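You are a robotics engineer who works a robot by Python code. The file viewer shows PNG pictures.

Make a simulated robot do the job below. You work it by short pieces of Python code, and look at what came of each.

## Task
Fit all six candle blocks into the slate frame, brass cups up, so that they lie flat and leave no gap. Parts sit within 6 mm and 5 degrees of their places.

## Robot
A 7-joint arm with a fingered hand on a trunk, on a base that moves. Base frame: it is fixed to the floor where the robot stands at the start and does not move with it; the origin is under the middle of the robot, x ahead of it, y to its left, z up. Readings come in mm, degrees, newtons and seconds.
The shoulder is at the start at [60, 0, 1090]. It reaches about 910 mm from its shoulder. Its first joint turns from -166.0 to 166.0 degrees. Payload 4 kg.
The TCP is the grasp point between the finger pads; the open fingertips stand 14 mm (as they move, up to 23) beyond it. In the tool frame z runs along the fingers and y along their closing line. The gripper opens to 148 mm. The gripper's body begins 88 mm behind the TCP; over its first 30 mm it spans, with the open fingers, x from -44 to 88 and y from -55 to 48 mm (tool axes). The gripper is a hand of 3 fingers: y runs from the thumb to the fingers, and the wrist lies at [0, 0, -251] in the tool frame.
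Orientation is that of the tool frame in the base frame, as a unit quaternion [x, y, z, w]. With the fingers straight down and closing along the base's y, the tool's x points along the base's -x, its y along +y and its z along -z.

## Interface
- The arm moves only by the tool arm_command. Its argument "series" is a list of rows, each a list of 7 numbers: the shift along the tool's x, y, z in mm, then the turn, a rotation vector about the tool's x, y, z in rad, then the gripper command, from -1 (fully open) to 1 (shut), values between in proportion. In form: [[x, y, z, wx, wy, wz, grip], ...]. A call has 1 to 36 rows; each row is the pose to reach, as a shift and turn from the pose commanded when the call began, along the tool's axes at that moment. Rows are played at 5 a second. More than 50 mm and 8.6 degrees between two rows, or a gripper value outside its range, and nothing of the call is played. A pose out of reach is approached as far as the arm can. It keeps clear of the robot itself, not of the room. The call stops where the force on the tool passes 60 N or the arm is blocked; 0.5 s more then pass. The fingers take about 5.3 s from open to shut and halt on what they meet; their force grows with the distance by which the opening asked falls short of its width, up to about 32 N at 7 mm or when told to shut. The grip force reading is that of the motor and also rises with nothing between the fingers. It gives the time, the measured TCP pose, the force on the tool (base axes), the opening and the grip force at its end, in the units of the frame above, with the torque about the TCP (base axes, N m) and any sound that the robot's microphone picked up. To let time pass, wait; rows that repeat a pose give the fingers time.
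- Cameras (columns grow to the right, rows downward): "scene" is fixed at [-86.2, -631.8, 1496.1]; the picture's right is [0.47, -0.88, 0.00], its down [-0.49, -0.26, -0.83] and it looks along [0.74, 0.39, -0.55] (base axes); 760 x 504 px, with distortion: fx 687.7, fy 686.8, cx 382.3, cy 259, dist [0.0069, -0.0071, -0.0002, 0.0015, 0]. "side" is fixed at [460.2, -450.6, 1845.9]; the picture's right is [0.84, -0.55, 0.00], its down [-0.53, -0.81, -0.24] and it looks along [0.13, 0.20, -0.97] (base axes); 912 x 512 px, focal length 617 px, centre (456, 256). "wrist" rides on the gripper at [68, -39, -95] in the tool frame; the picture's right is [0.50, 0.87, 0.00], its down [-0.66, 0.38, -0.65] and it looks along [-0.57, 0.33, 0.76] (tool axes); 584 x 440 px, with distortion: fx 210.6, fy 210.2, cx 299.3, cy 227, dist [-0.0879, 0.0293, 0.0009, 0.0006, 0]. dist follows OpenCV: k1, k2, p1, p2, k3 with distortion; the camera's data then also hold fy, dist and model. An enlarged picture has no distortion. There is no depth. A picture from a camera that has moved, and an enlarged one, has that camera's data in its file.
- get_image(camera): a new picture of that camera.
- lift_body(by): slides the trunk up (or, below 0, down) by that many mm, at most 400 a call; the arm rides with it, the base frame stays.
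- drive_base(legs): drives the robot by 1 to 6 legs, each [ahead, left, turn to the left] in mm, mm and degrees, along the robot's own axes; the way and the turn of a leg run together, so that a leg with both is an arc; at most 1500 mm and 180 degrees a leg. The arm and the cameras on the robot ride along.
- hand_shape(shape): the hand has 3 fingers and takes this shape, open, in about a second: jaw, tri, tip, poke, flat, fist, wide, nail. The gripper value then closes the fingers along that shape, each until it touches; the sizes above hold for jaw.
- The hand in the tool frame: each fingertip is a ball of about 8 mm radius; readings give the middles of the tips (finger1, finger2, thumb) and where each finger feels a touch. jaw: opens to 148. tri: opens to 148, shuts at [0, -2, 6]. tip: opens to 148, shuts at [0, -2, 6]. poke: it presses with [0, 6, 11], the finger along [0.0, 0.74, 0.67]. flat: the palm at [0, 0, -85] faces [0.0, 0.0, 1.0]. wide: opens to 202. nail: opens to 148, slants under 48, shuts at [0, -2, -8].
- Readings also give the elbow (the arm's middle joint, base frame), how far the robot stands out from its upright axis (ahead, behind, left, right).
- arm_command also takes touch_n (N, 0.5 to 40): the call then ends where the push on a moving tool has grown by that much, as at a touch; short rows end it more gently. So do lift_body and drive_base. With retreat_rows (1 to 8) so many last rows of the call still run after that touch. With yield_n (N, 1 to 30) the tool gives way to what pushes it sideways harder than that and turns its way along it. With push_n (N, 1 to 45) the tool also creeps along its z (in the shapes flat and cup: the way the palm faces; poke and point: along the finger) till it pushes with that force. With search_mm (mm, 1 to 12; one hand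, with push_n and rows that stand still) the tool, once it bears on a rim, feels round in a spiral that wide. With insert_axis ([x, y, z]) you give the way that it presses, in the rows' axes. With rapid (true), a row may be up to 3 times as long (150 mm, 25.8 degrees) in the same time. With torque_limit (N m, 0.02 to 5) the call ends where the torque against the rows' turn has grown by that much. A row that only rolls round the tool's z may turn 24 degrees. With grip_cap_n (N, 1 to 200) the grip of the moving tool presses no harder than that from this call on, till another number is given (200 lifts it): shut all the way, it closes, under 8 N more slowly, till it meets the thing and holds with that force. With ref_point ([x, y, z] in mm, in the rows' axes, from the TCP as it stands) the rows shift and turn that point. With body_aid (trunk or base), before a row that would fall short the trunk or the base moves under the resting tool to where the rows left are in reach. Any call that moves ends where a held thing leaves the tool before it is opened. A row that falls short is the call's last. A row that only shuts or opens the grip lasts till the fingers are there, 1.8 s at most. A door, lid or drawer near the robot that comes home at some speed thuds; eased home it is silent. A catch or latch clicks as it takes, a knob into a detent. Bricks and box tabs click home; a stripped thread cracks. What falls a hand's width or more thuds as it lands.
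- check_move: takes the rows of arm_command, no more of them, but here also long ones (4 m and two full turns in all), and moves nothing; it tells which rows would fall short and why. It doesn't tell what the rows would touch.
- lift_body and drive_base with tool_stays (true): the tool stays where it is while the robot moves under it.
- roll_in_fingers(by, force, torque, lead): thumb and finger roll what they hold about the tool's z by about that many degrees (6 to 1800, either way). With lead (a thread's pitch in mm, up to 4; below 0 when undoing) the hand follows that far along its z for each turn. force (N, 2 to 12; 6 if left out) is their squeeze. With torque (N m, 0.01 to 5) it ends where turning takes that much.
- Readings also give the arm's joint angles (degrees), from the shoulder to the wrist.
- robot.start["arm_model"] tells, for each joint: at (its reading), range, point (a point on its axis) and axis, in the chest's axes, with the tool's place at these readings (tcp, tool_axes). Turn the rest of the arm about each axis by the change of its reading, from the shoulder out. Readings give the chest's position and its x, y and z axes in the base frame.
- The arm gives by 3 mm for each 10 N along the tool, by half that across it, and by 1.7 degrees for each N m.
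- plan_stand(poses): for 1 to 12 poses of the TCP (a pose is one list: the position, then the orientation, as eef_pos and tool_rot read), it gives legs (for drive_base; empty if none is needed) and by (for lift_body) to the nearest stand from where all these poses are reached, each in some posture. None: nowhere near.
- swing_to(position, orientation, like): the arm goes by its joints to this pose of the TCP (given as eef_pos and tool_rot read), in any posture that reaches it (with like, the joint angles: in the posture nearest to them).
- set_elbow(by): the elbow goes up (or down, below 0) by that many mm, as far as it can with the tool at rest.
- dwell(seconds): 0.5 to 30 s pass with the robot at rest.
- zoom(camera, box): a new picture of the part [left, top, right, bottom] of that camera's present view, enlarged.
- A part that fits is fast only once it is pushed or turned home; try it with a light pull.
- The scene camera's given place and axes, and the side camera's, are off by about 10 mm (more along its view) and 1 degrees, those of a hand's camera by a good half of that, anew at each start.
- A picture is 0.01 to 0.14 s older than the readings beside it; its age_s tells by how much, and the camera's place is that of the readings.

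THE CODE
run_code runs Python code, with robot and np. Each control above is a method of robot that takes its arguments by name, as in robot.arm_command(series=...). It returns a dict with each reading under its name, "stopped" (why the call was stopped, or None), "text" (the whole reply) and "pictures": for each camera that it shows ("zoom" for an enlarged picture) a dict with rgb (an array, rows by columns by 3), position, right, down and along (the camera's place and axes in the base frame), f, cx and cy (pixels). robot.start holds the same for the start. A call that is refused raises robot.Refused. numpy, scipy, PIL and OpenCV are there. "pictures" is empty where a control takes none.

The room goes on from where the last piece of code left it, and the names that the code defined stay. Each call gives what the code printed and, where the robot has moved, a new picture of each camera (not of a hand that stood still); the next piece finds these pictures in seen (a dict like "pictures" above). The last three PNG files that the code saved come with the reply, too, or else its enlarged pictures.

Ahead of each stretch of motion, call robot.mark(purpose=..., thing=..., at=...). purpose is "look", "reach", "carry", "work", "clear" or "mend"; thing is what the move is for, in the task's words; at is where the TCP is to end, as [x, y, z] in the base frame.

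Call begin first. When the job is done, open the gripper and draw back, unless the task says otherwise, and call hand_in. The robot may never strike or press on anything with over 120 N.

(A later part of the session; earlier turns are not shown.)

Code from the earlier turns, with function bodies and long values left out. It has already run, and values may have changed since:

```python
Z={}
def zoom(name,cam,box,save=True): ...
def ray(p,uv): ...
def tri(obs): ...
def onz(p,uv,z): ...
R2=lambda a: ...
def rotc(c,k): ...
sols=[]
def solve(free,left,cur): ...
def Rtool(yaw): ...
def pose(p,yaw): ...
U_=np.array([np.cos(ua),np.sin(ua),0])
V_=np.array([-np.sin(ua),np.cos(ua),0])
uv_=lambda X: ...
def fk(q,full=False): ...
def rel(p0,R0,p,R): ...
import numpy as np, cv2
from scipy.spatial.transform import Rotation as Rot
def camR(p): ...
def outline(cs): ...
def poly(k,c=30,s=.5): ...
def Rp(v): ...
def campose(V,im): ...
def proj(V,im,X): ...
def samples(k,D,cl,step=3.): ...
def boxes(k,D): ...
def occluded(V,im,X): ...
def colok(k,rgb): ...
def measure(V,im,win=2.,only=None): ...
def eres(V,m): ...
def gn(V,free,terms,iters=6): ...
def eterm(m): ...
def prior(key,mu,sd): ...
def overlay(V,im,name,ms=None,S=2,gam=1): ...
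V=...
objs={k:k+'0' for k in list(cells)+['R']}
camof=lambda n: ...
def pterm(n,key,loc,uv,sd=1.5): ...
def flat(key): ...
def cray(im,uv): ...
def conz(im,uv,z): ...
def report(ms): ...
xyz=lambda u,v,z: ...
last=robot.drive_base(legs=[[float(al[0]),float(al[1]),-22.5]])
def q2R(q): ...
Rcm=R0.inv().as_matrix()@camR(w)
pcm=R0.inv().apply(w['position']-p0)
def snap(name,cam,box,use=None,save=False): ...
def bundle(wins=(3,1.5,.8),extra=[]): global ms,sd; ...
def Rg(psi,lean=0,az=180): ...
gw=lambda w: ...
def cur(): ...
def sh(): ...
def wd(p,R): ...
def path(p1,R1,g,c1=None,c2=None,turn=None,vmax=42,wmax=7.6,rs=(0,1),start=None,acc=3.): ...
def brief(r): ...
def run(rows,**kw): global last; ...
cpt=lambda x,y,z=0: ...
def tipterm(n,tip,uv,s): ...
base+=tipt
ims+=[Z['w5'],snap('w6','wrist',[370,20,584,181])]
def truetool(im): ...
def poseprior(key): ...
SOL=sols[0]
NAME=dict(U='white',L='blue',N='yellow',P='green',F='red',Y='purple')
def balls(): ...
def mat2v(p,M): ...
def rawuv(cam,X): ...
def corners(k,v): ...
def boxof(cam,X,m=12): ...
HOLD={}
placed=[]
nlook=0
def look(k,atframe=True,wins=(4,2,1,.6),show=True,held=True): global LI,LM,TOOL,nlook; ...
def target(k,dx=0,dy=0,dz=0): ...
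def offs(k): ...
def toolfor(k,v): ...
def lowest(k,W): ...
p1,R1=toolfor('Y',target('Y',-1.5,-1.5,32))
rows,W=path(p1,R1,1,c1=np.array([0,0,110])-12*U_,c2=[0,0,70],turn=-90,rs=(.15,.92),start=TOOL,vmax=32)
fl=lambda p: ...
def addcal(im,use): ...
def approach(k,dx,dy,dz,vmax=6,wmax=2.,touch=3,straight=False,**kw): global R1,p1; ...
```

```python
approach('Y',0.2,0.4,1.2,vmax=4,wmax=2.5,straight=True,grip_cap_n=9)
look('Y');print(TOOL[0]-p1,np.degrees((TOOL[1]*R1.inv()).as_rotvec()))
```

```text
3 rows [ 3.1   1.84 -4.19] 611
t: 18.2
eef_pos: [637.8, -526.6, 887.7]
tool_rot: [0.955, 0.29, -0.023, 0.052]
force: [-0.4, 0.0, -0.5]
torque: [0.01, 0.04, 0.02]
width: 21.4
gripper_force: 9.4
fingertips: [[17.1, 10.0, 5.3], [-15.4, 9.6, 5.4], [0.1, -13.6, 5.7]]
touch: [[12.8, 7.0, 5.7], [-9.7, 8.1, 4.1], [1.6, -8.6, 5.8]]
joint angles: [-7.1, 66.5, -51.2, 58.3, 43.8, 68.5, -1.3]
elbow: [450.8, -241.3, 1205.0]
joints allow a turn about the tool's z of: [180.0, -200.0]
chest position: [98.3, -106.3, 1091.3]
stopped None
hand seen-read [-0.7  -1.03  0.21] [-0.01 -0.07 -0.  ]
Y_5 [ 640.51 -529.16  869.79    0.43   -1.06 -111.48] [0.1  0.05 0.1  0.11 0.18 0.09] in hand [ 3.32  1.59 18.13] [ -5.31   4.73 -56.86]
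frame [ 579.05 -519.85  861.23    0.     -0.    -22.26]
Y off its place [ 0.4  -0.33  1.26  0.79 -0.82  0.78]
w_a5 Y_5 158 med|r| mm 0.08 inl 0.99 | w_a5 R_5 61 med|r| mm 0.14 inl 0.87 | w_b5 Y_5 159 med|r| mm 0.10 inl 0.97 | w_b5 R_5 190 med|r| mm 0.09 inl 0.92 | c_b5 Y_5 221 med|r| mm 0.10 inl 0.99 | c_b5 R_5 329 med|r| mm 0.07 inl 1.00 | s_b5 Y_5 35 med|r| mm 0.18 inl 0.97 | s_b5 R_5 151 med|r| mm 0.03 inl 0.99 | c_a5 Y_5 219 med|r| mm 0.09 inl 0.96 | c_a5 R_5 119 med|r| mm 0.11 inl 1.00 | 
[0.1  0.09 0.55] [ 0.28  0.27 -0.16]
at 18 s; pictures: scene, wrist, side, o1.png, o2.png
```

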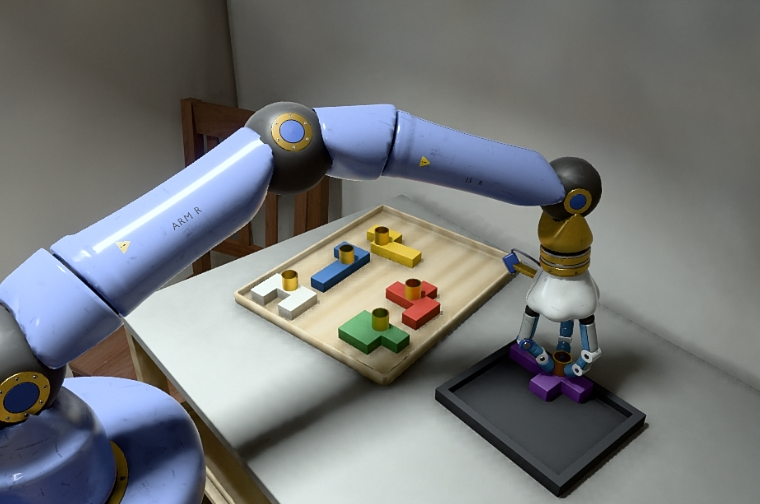

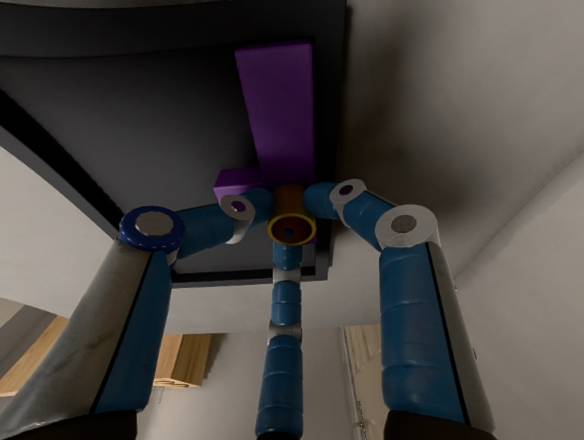

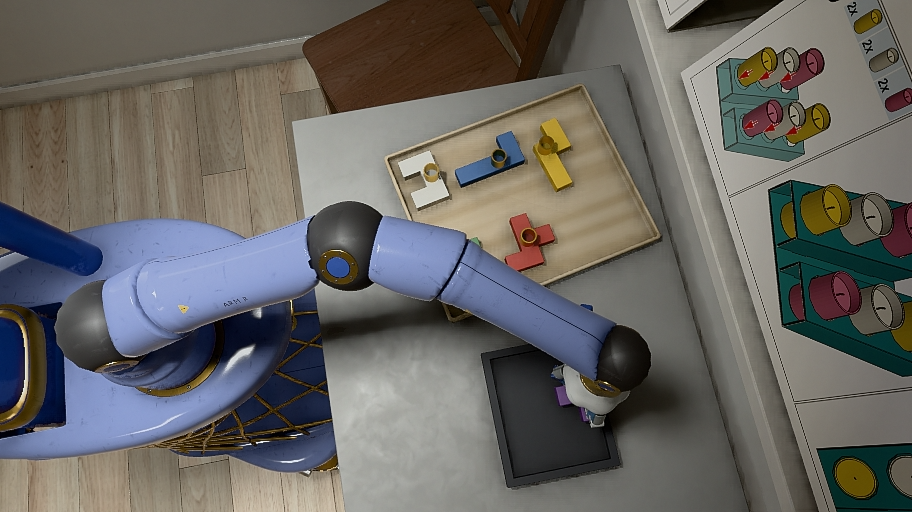

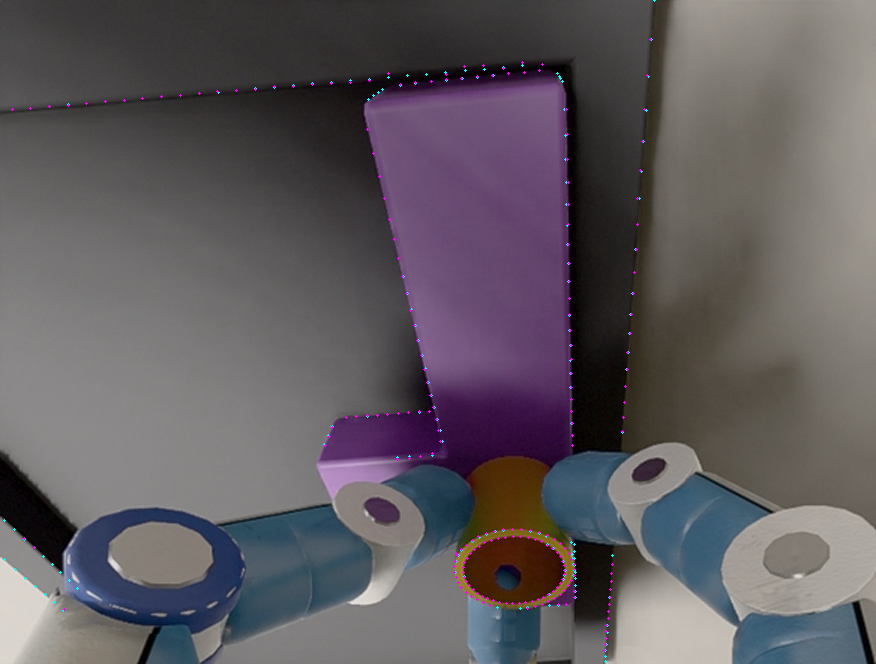

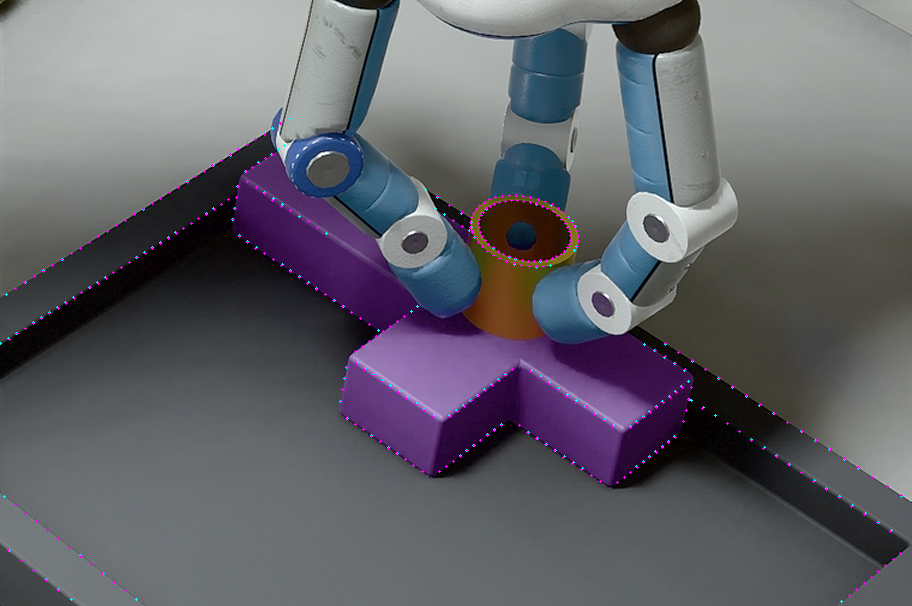

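```python
approach('Y',1.0,1.0,-0.8,vmax=4,wmax=2.5,straight=True)
look('Y',show=False)
o=offs('Y')
if abs(o[2])<1 and abs(o[5])<1.2:
    robot.mark(purpose='clear',thing='purple candle block',at=fl(TOOL[0]+[0,0,40]))
    run([[0,0,0,0,0,0,gw(40)]])
    placed.append('Y');HOLD.pop('Y');look('Y',held=False,wins=(2,1,.6))
```

```text
2 rows [ 1.41  1.18 -2.01] 616
t: 19.5
eef_pos: [638.1, -525.5, 885.6]
tool_rot: [0.957, 0.283, -0.029, 0.054]
force: [-0.7, -0.1, 1.1]
torque: [-0.02, 0.02, -0.03]
width: 23.2
gripper_force: 8.7
fingertips: [[17.1, 10.0, 5.3], [-16.3, 9.2, 5.7], [0.8, -15.4, 5.2]]
touch: [[12.1, 6.5, 4.4], [-9.6, 8.9, 3.8], [0.9, -8.9, 4.4]]
joint angles: [-7.4, 67.2, -51.5, 57.3, 43.4, 69.1, 0.3]
elbow: [455.3, -239.5, 1200.1]
joints allow a turn about the tool's z of: [180.0, -200.0]
chest position: [98.0, -106.3, 1091.3]
stopped in row 2: the force on the tool changed by as much as was asked; the commanded pose now lies on the row's line, as far along as the tool got
stopped stopped in row 2: the force on the tool changed by as much as was asked; the commanded pose now lies on the row's line, as far along as the tool got
hand seen-read [ 0.04 -1.04  1.07] [0.01 0.14 0.07]
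Y_6 [ 640.75 -528.49  869.27    0.11   -0.15 -111.7 ] [0.1  0.06 0.1  0.11 0.19 0.09] in hand [ 2.67  1.56 17.43] [ -5.23   4.91 -56.85]
frame [ 579.05 -519.83  861.23    0.     -0.    -22.26]
Y off its place [ 0.38  0.37  0.74  0.16 -0.09  0.56]
w_a6 Y_6 146 med|r| mm 0.07 inl 0.99 | w_a6 R_6 64 med|r| mm 0.09 inl 0.81 | w_b6 Y_6 147 med|r| mm 0.10 inl 0.99 | w_b6 R_6 203 med|r| mm 0.09 inl 0.88 | c_b6 Y_6 222 med|r| mm 0.10 inl 0.99 | c_b6 R_6 326 med|r| mm 0.06 inl 0.99 | s_b6 Y_6 36 med|r| mm 0.07 inl 1.00 | s_b6 R_6 155 med|r| mm 0.03 inl 1.00 | c_a6 Y_6 224 med|r| mm 0.08 inl 0.91 | c_a6 R_6 118 med|r| mm 0.11 inl 1.00 | 
t: 21.6
eef_pos: [638.4, -525.3, 885.1]
tool_rot: [0.957, 0.284, -0.029, 0.054]
force: [0.3, -0.3, 0.3]
mean force: [-0.1, 0.08, 0.22]
torque: [-0.01, 0.02, 0.02]
width: 39.8
gripper_force: 0.1
fingertips: [[24.3, 14.3, 5.8], [-24.4, 13.6, 6.1], [0.9, -27.6, 7.0]]
joint angles: [-7.3, 67.3, -51.5, 57.3, 43.4, 69.1, 0.3]
elbow: [455.3, -239.5, 1200.1]
joints allow a turn about the tool's z of: [180.0, -200.0]
chest position: [98.1, -106.2, 1091.3]
hand seen-read [ 0.06 -1.12  1.11] [ 0.03  0.11 -0.03]
frame [ 579.06 -519.84  861.23    0.     -0.    -22.26]
Y off its place [ 1.08  0.15  0.78  0.14 -0.01  0.15]
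w_a7 Y_7 160 med|r| mm 0.08 inl 0.99 | w_a7 R_7 64 med|r| mm 0.11 inl 0.83 | w_b7 Y_7 157 med|r| mm 0.09 inl 0.98 | w_b7 R_7 210 med|r| mm 0.10 inl 0.90 | c_b7 Y_7 215 med|r| mm 0.11 inl 1.00 | c_b7 R_7 327 med|r| mm 0.06 inl 1.00 | s_b7 Y_7 32 med|r| mm 0.05 inl 1.00 | s_b7 R_7 154 med|r| mm 0.03 inl 0.98 | c_a7 Y_7 216 med|r| mm 0.08 inl 0.90 | c_a7 R_7 121 med|r| mm 0.10 inl 1.00 |
at 22 s; pictures: scene, wrist, side, o1.png, o2.png
```

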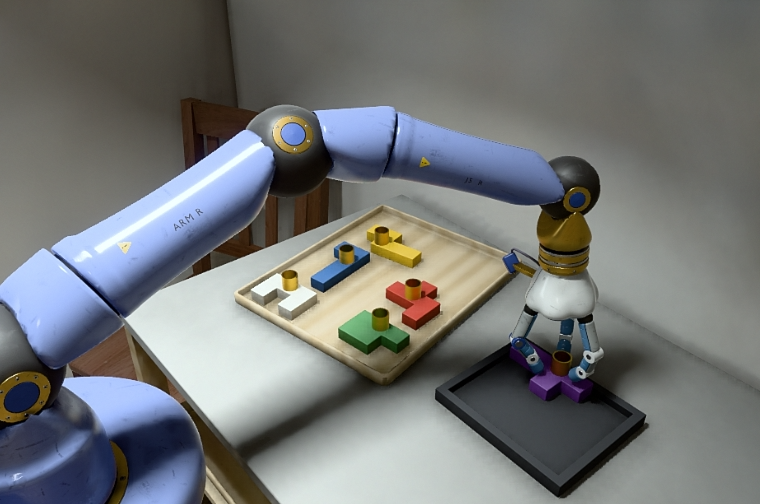

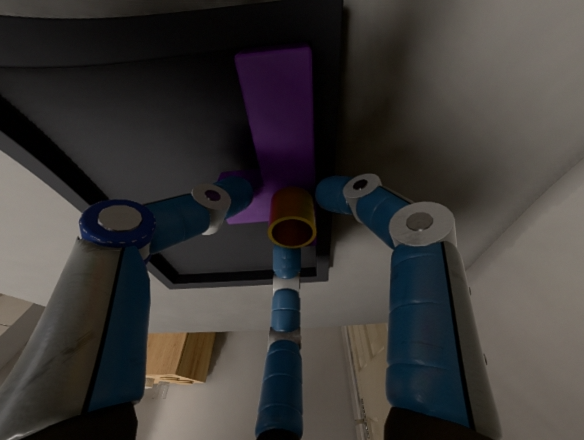

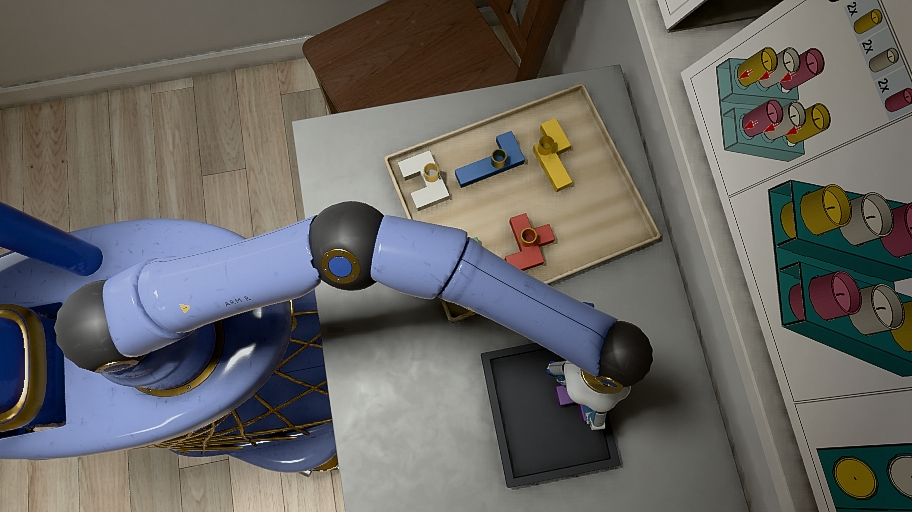

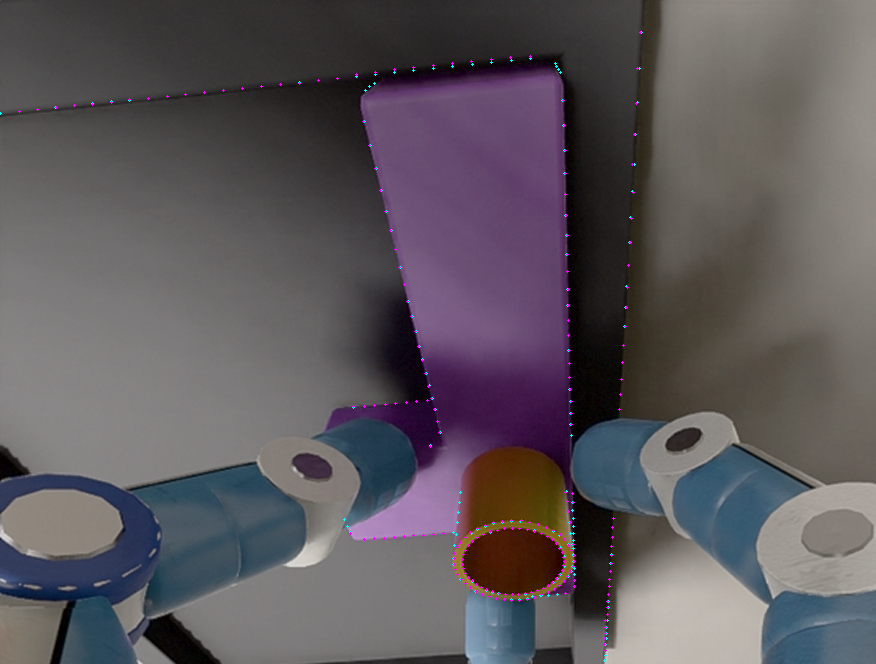

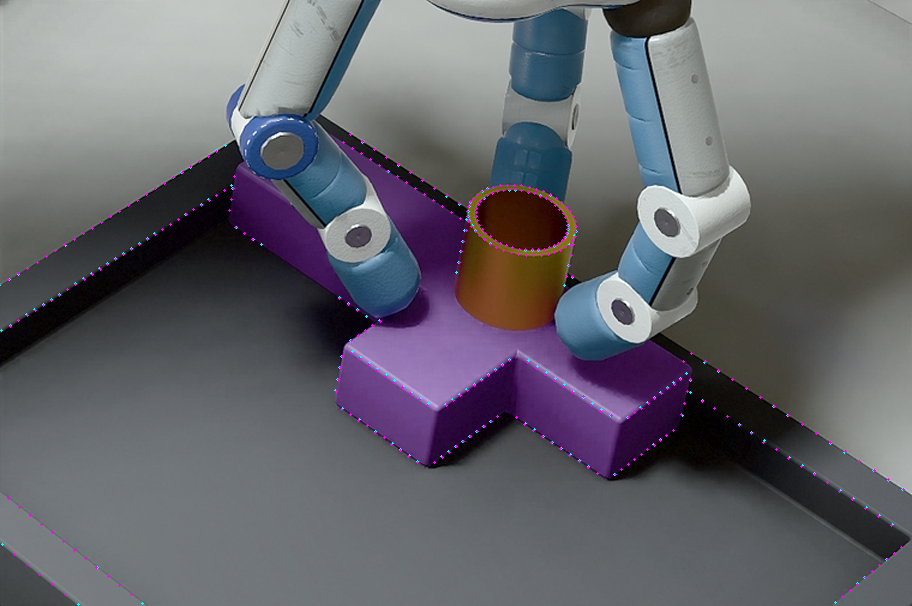

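```python
def target(k,dx=0,dy=0,dz=0):
    (i,j),r=SOL[k];f=V[objs['R']];return np.r_[f[:3]+Rp(f)@[(i-2)*30+dx,(j-2.5)*30+dy,8.05+dz],0,0,f[5]+90*r]
def arc(p1,R1,g,up=30,down=30,h=45,turn=None,vmax=40,wmax=8.2,vend=10,start=None,rs=(0.,1.),inward=0):
    pa,Ra=start or TOOL;p1=np.array(p1,float);ez=np.array([0,0,1.])
    a=pa+up*ez-inward*U_;b=p1+down*ez;top=max(a[2],b[2])+h
    s=np.linspace(0,1,401)[:,None];c1=np.r_[a[:2],top];c2=np.r_[b[:2],top]
    M=(1-s)**3*a+3*s*(1-s)**2*c1+3*s*s*(1-s)*c2+s**3*b
    P=np.vstack([np.linspace(pa,a,40)[:-1],M,np.linspace(b,p1,40)[1:]])
    r=np.clip((s[:,0]-rs[0])/(rs[1]-rs[0]),0,1);r=np.r_[np.zeros(39),r*r*(3-2*r),np.ones(39)]
    dR=R1*Ra.inv();q=dR.as_quat();yaw=np.degrees(2*np.arctan2(q[2],q[3]));yaw=(yaw-(turn or 0)+180)%360-180+(turn or 0)
    tilt=(Rot.from_euler('z',-yaw,degrees=True)*dR).as_rotvec();ang=np.hypot(yaw,np.degrees(np.linalg.norm(tilt)))
    dl=np.linalg.norm(np.diff(P,axis=0),axis=1);L=np.cumsum(dl)
    vl=np.minimum(vmax,np.minimum(8+.5*L,vend*.6+.35*(L[-1]-L)))
    cost=np.r_[0,np.cumsum(np.maximum(dl/vl,np.diff(r)*ang/wmax)+1e-9)];n=int(np.ceil(cost[-1]));rows=[];W=[]
    for x in np.linspace(0,cost[-1],n+1)[1:]:
        pp=np.array([np.interp(x,cost,P[:,i]) for i in range(3)]);rr=np.interp(x,cost,r)
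        RR=Rot.from_euler('z',yaw*rr,degrees=True)*Rot.from_rotvec(tilt*rr)*Ra
        rows.append(fl(rel(pa,Ra,pp,RR))+[float(g)]);W.append((pp,RR))
    print(len(rows),'rows; turn',round(yaw),'max wrist distance',round(max(wd(*w) for w in W)))
    return rows,W
def grasp_pose(k,R,hz=13): return V[objs[k]][:3]+[0,0,hz]-R.apply([0,1,5.5])
def safe(rows):
    t=robot.check_move(series=rows)['text']
    if not t.startswith('every'): print(t);raise SystemExit('not in reach')
    return rows
RL=Rg(-160);pL=grasp_pose('L',RL)
rows,W=arc(pL,RL,gw(42),up=28,down=32,h=35)
robot.mark(purpose='reach',thing='blue candle block',at=fl(pL))
run(safe(rows));look('L',False,held=False,wins=(2,1,.6));print(TOOL[0]-pL,np.degrees((TOOL[1]*RL.inv()).as_rotvec()))
```

```text
17 rows; turn -36 max wrist distance 618
t: 25.3
eef_pos: [740.1, -135.8, 883.6]
tool_rot: [1.0, -0.021, -0.002, 0.001]
force: [0.1, -0.3, -1.1]
torque: [-0.03, 0.02, -0.01]
width: 41.8
gripper_force: 0.1
fingertips: [[25.9, 15.2, 6.1], [-24.7, 13.8, 5.6], [-0.1, -28.9, 5.4]]
joint angles: [-48.4, 65.0, -55.2, 67.3, 51.4, 71.8, 65.6]
elbow: [448.5, -17.7, 1213.6]
joints allow a turn about the tool's z of: [110.0, -290.0]
chest position: [98.4, -105.7, 1090.9]
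hand seen-read [ 0.19 -1.18  0.42] [-0.05  0.06 -0.08]
w_a8 L0 219 med|r| mm 0.10 inl 0.97 | w_b8 L0 228 med|r| mm 0.16 inl 0.93 | w_b8 Y_7 86 med|r| mm 0.45 inl 0.42 | w_b8 R_7 30 med|r| mm 0.36 inl 0.53 | c_a8 L0 146 med|r| mm 0.08 inl 0.90 | 
[-0.75  0.06 -0.61] [-0.16  0.29  0.01]
at 25 s; pictures: scene, wrist, side, o1.png, o2.png
```

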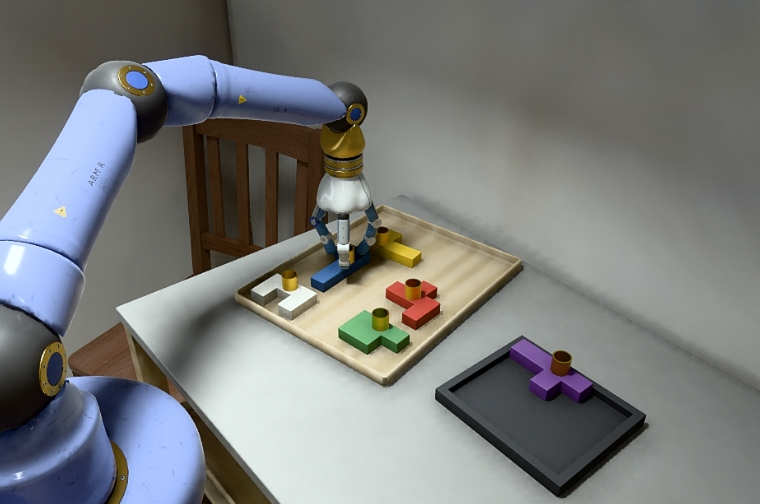

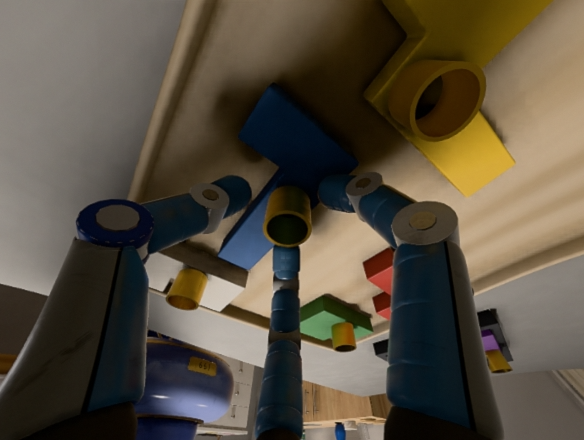

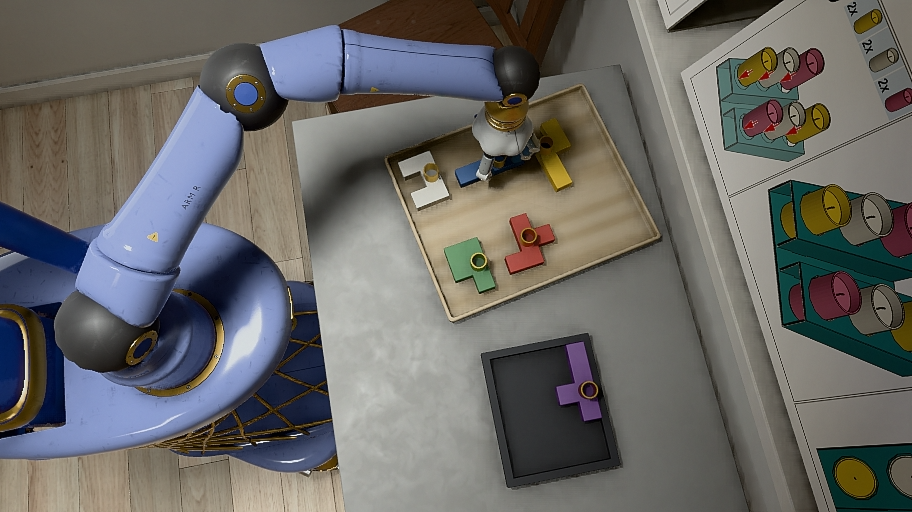

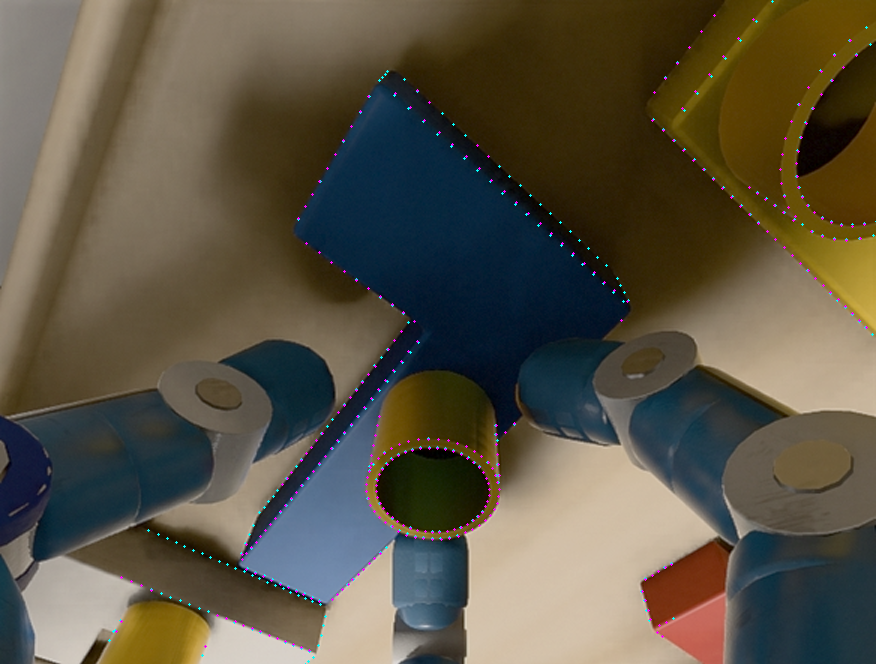

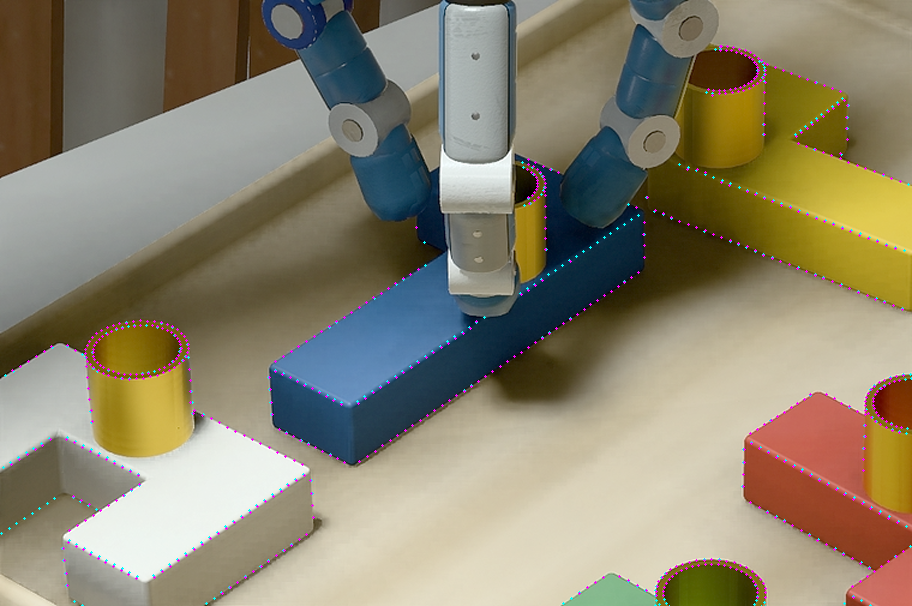

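```python
addcal(Z['w_b8'],['L','N','U','P','F']);addcal(Z['w_a8'],['L','N'])
import io,contextlib
with contextlib.redirect_stdout(io.StringIO()): bundle((.8,))
print(V['wrist'],V['R0'],V['zt']);dR=V['R0']-V[objs['R']];objs['R']='R0';V[objs['Y']][:3]+=dR[:3]
def handyaw(k): M=HOLD[k][1];return np.degrees(np.arctan2(M[1,0],-M[0,0]))
run([[0,0,0,0,0,0,1.]],grip_cap_n=9)
look('L',False,show=False);print('yaw in hand',handyaw('L'))
p1,R1=toolfor('L',target('L',0.3,-3,28))
rows,W=arc(p1,R1,1,up=46,down=14,h=22,turn=168)
print(lowest('L',W))
robot.mark(purpose='carry',thing='blue candle block',at=fl(toolfor('L',target('L'))[0]))
assert len(last['touch'])==3 and 18<last['width']<27
run(safe(rows));look('L');print('yaw in hand',handyaw('L'));print(TOOL[0]-p1,np.degrees((TOOL[1]*R1.inv()).as_rotvec()))
```

```text
[ 7.37  0.7   7.36  0.18  0.27 -0.4 ] [ 579.05 -519.38  861.82   -0.01   -0.    -22.23] [866.8]
t: 26.9
eef_pos: [739.8, -136.3, 882.4]
tool_rot: [1.0, -0.021, -0.001, 0.001]
force: [-0.2, 0.2, -0.1]
mean force: [-0.02, 0.07, 0.14]
torque: [0.01, -0.03, 0.02]
width: 20.1
gripper_force: 6.1
fingertips: [[14.6, 9.2, 5.8], [-15.3, 8.9, 5.7], [0.6, -18.0, 5.8]]
touch: [[10.2, 5.8, 5.7], [-9.7, 7.2, 6.1], [1.0, -12.4, 6.1]]
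joint angles: [-48.5, 64.9, -55.2, 67.7, 51.5, 71.6, 65.4]
elbow: [448.5, -17.7, 1213.6]
joints allow a turn about the tool's z of: [110.0, -290.0]
chest position: [98.3, -105.7, 1090.9]
hand seen-read [-0.96 -0.09  1.42] [-0.05  0.13 -0.03]
L_9 [ 739.67 -136.51  867.21    0.31    0.69  -10.96] [0.1  0.08 0.1  0.21 0.11 0.08] in hand [ 0.9   0.03 16.6 ] [  0.46   0.45 -57.3 ]
w_a9 L_9 182 med|r| mm 0.07 inl 0.95 | w_b9 L_9 183 med|r| mm 0.16 inl 0.95 | w_b9 Y_7 126 med|r| mm 0.41 inl 0.48 | w_b9 R0 52 med|r| mm 0.39 inl 0.54 | c_a9 L_9 135 med|r| mm 0.11 inl 0.87 | 
yaw in hand 171.47915952226793
26 rows; turn 169 max wrist distance 592
[858, 875, 898, 902, 904, 906, 907, 908, 909, 909, 910, 910, 910, 910, 910, 910, 909, 909, 908, 907, 905, 903, 900, 895, 886, 879]
t: 32.8
eef_pos: [580.6, -440.4, 912.7]
tool_rot: [0.118, 0.993, 0.007, -0.001]
force: [0.4, -0.2, -0.9]
torque: [0.01, -0.01, -0.01]
width: 21.7
gripper_force: 9.4
fingertips: [[15.9, 7.9, 5.4], [-15.3, 8.6, 4.1], [-0.2, -17.2, 5.6]]
touch: [[10.7, 4.9, 6.2], [-9.3, 6.8, 4.1], [0.6, -11.4, 5.7]]
joint angles: [-2.2, 43.0, -24.7, 85.0, 20.6, 57.0, -126.8]
elbow: [387.3, -229.2, 1313.1]
joints allow a turn about the tool's z of: [320.0, -90.0]
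chest position: [97.2, -105.9, 1090.0]
hand seen-read [ 1.54 -0.59  0.7 ] [ 0.06  0.12 -0.13]
L_10 [ 581.24 -440.62  897.34    0.3    -0.94  159.27] [0.13 0.09 0.16 0.18 0.11 0.09] in hand [ 0.87 -0.08 16.07] [  1.18   0.3  -57.29]
frame [ 579.12 -519.45  861.82   -0.     -0.01  -22.22]
Y off its place [ 1.04  0.12  0.01  0.02 -0.09  0.12]
L off its place [ 2.15 -1.23 27.47  0.63 -0.76  1.49]
w_a10 L_10 197 med|r| mm 0.09 inl 0.93 | w_a10 Y_10 44 med|r| mm 0.08 inl 0.95 | w_a10 R_10 25 med|r| mm 0.10 inl 1.00 | w_b10 L_10 198 med|r| mm 0.09 inl 0.87 | w_b10 Y_10 68 med|r| mm 0.09 inl 0.99 | w_b10 R_10 69 med|r| mm 0.14 inl 0.99 | c_b10 L_10 103 med|r| mm 0.07 inl 0.97 | c_b10 Y_10 241 med|r| mm 0.09 inl 0.94 | c_b10 R_10 266 med|r| mm 0.06 inl 1.00 | s_b10 L_10 8 med|r| mm 0.06 inl 1.00 | s_b10 Y_10 168 med|r| mm 0.11 inl 0.98 | s_b10 R_10 144 med|r| mm 0.08 inl 0.94 | c_a10 L_10 103 med|r| mm 0.11 inl 0.98 | c_a10 Y_10 198 med|r| mm 0.06 inl 0.93 | c_a10 R_10 71 med|r| mm 0.08 inl 0.99 | 
yaw in hand 172.9676136946114
[ 2.38  0.9  -1.06] [ 0.32 -0.21  0.02]
at 33 s; pictures: scene, wrist, side, o1.png, o2.png
```

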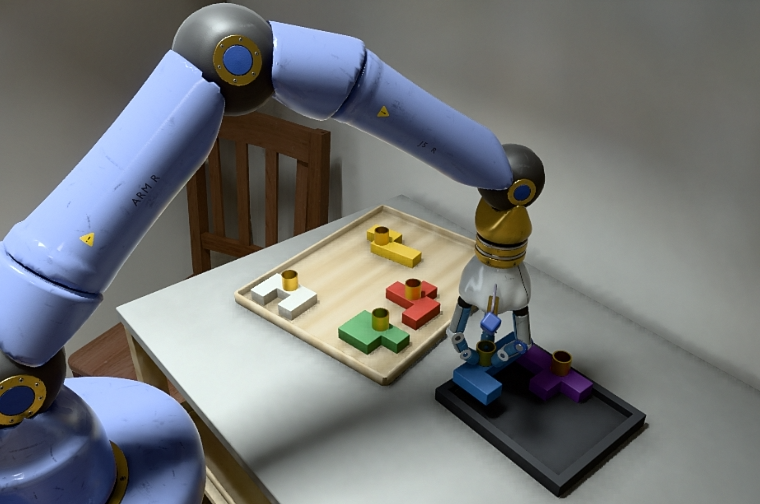

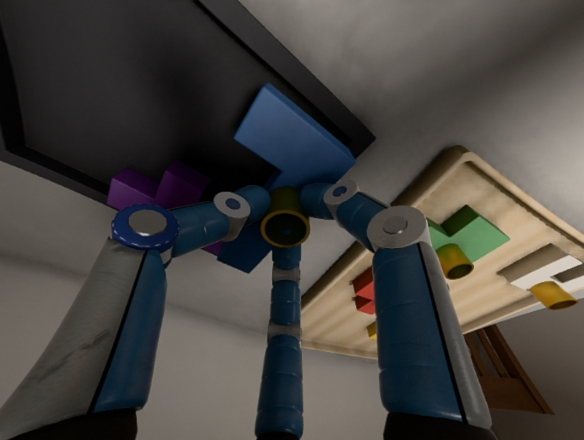

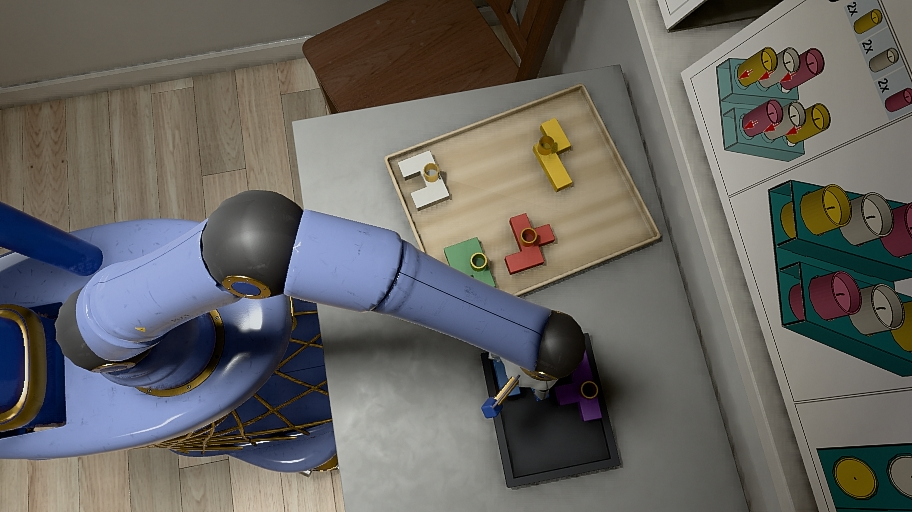

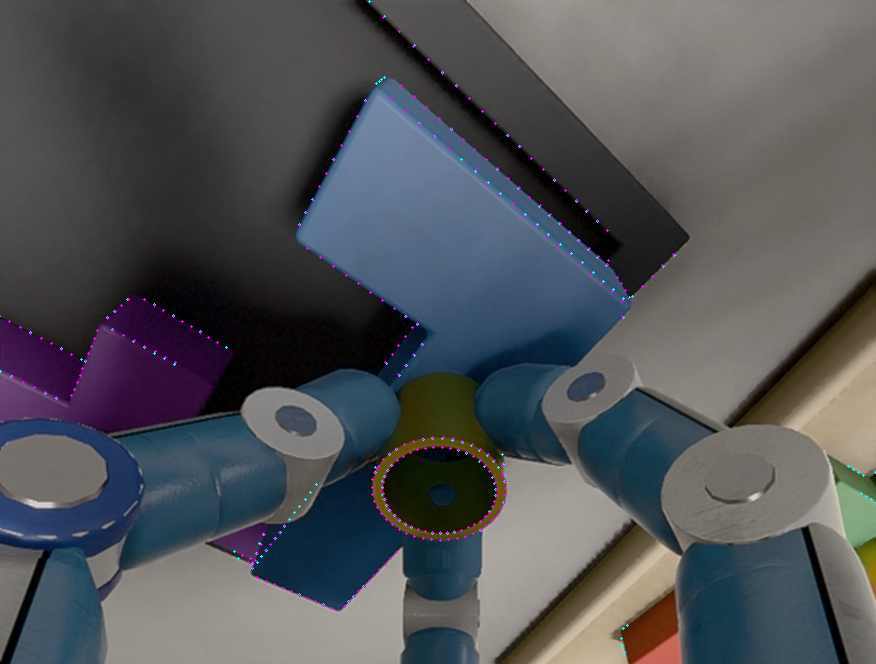

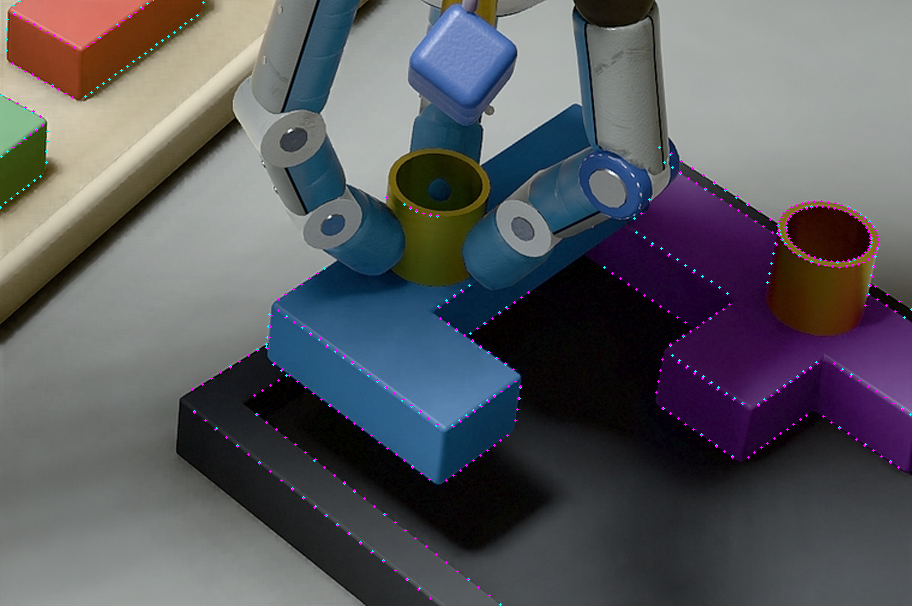

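```python
def report(ms):
    d={}
    for m in ms: d.setdefault(m['k'],[]).append(eres(V,m)/m['sc'])
    print('fit:',' '.join('%s n=%d %.2fmm inl %.2f;'%(k,len(np.concatenate(r)),np.median(abs(np.concatenate(r))),(abs(np.concatenate(r))<.4).mean()) for k,r in d.items()))
def brief(r):
    print(' | '.join(l for l in r['text'].split('\n') if not l.startswith(('shape','stands','chest','robot x','trunk','elbow','joints allow','tool_rot'))))
def after(k,show=True):
    look(k,show=show);print('yaw in hand',round(handyaw(k),2),'tracking',TOOL[0]-p1,np.degrees((TOOL[1]*R1.inv()).as_rotvec()))
approach('L',0.3,-1.2,5);after('L')
```

```text
5 rows [ -1.44   0.78 -22.48] 537
t: 34.3 | eef_pos: [579.6, -441.5, 889.6] | force: [0.1, -0.3, -0.8] | torque: [0.02, 0.0, -0.01] | width: 21.7 | gripper_force: 8.7 | fingertips: [[15.9, 7.9, 5.4], [-16.0, 8.8, 5.9], [-0.2, -17.2, 5.6]] | touch: [[10.2, 5.6, 5.7], [-9.2, 7.7, 5.1], [0.9, -11.8, 4.6]] | joint angles: [-3.4, 45.7, -26.0, 85.4, 22.0, 55.2, -125.8]
stopped None
hand seen-read [1.   0.63 1.03] [-0.15  0.02 -0.03]
L_11 [ 579.5  -440.58  874.6    -0.31   -0.25  156.9 ] [0.13 0.09 0.16 0.19 0.12 0.09] in hand [ 0.81 -0.02 16.05] [  1.48   0.27 -57.28]
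frame [ 579.09 -519.44  861.82   -0.     -0.    -22.22]
Y off its place [ 1.14  0.18 -0.04  0.08 -0.12  0.04]
L off its place [ 0.56 -1.83  4.73 -0.19 -0.35 -0.88]
fit: L n=556 0.08mm inl 0.98; Y n=705 0.08mm inl 0.96; R n=610 0.07mm inl 0.98;
yaw in hand 172.21 tracking [-0.1  -0.65 -0.28] [-0.25  0.05 -0.13]
at 34 s; pictures: scene, wrist, side, o1.png, o2.png
```

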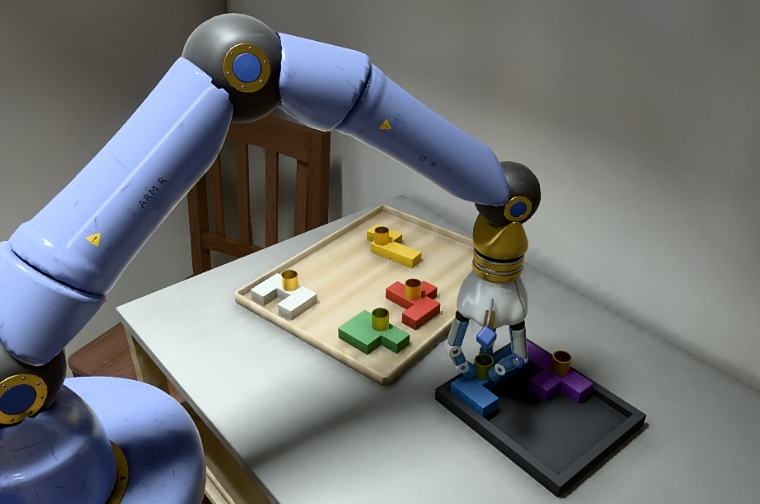

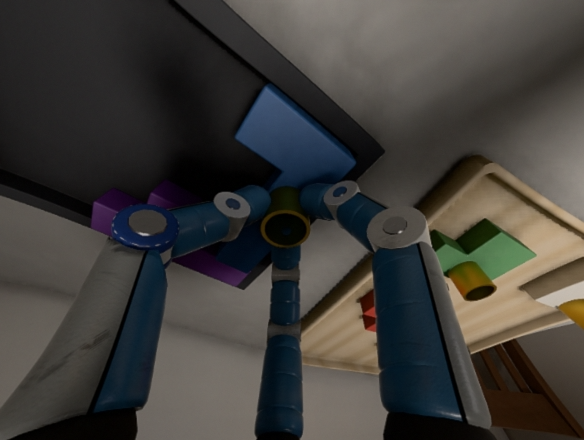

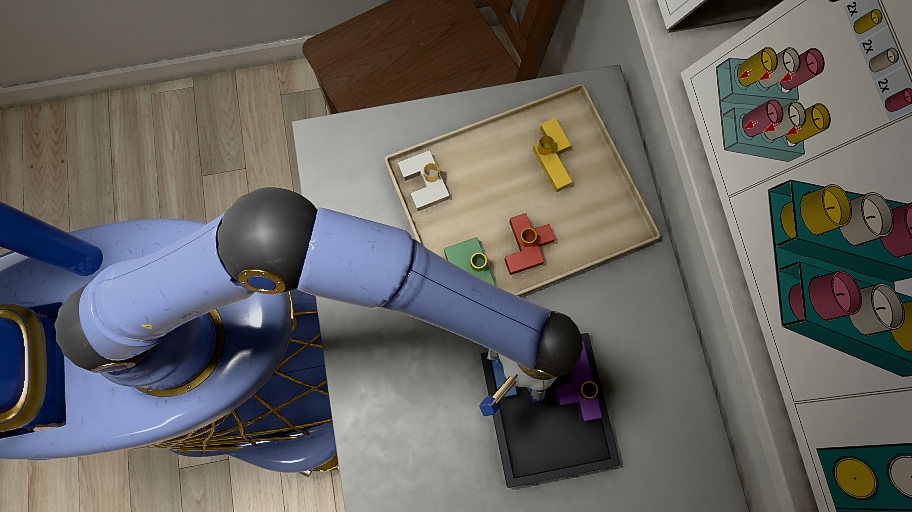

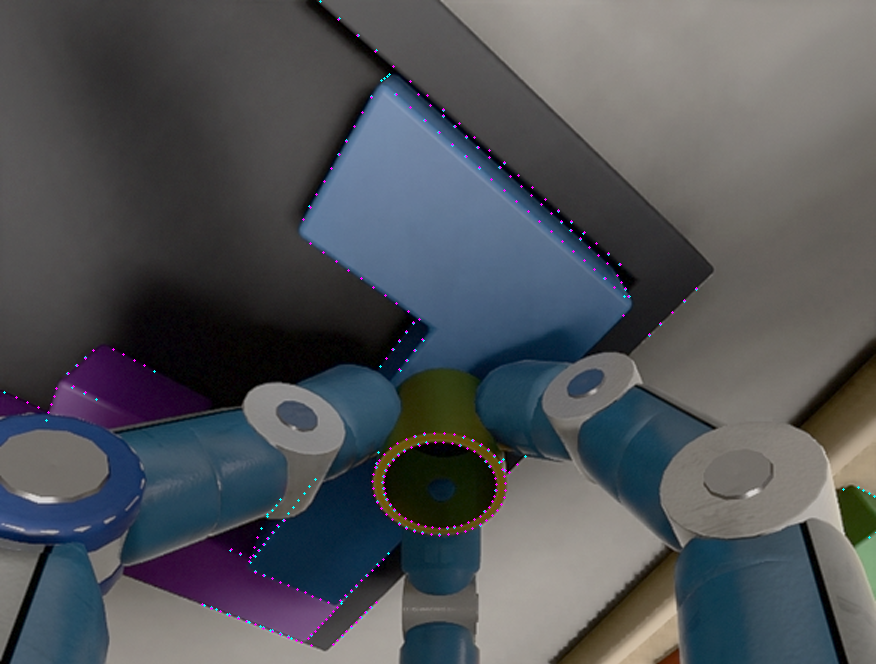

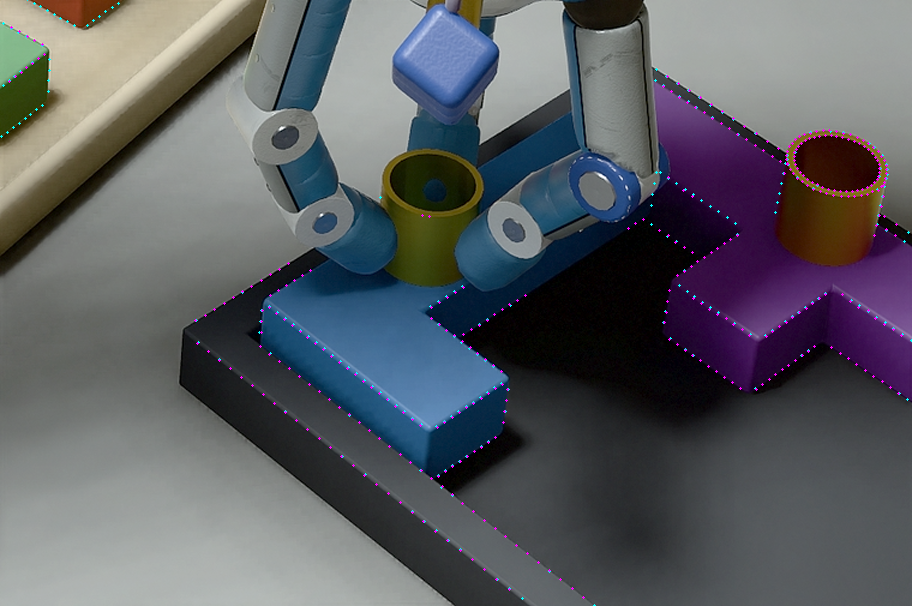

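```python
def release(k,w=40):
    robot.mark(purpose='clear',thing=NAME[k]+' candle block',at=fl(TOOL[0]+[0,0,30]))
    run([[0,0,0,0,0,0,gw(w)]])
    placed.append(k);HOLD.pop(k);look(k,held=False,wins=(2,1,.6))
approach('L',-0.7,1.1,-0.2,vmax=2.5);after('L',False)
o=offs('L')
if abs(o[2])<.8 and abs(o[5])<.9 and o[1]>0: release('L')
```

```text
4 rows [ 0.02  3.12 -4.94] 536
t: 35.4 | eef_pos: [580.7, -437.3, 886.2] | force: [-1.2, -0.5, 0.0] | torque: [0.0, 0.0, 0.02] | width: 21.7 | gripper_force: 8.9 | fingertips: [[15.9, 7.9, 5.4], [-16.0, 8.8, 5.9], [-0.2, -17.2, 5.6]] | touch: [[11.2, 5.5, 5.8], [-9.9, 7.4, 4.2], [1.0, -12.4, 5.8]] | joint angles: [-3.3, 46.2, -25.5, 85.2, 21.9, 55.3, -126.3]
stopped None
hand seen-read [ 0.25 -0.55  0.31] [ 0.08 -0.02  0.01]
L_12 [ 579.59 -437.59  870.65   -0.27    0.28  157.72] [0.15 0.09 0.17 0.19 0.12 0.1 ] in hand [ 0.95 -0.22 15.89] [  1.35   0.79 -57.28]
frame [ 579.12 -519.45  861.82   -0.     -0.01  -22.26]
Y off its place [ 1.07  0.23 -0.03  0.07 -0.11  0.13]
L off its place [-0.57  0.93  0.78 -0.35  0.16 -0.02]
fit: L n=535 0.09mm inl 0.99; Y n=747 0.08mm inl 0.97; R n=608 0.07mm inl 0.95;
yaw in hand 172.19 tracking [ 0.33 -0.11  0.81] [ 0.21  0.02 -0.04]
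t: 36.8 | eef_pos: [580.5, -436.8, 885.9] | force: [-0.3, -0.3, -0.1] | mean force: [-0.06, -0.65, -0.03] | torque: [-0.01, 0.02, 0.03] | width: 39.4 | gripper_force: 0.1 | fingertips: [[24.6, 12.9, 5.3], [-24.1, 14.9, 6.4], [-0.6, -28.7, 6.4]] | joint angles: [-3.2, 46.1, -25.5, 85.3, 21.9, 55.2, -126.3]
hand seen-read [ 0.04 -0.66  0.34] [ 0.09 -0.08  0.02]
frame [ 579.12 -519.45  861.82   -0.     -0.    -22.26]
Y off its place [ 1.05  0.21 -0.01  0.06 -0.06  0.16]
L off its place [-0.99  0.72  0.45  0.08 -0.05  0.03]
fit: L n=625 0.10mm inl 0.96; Y n=728 0.08mm inl 0.95; R n=609 0.07mm inl 0.97;
at 37 s; pictures: scene, wrist, side, o1.png, o2.png
```

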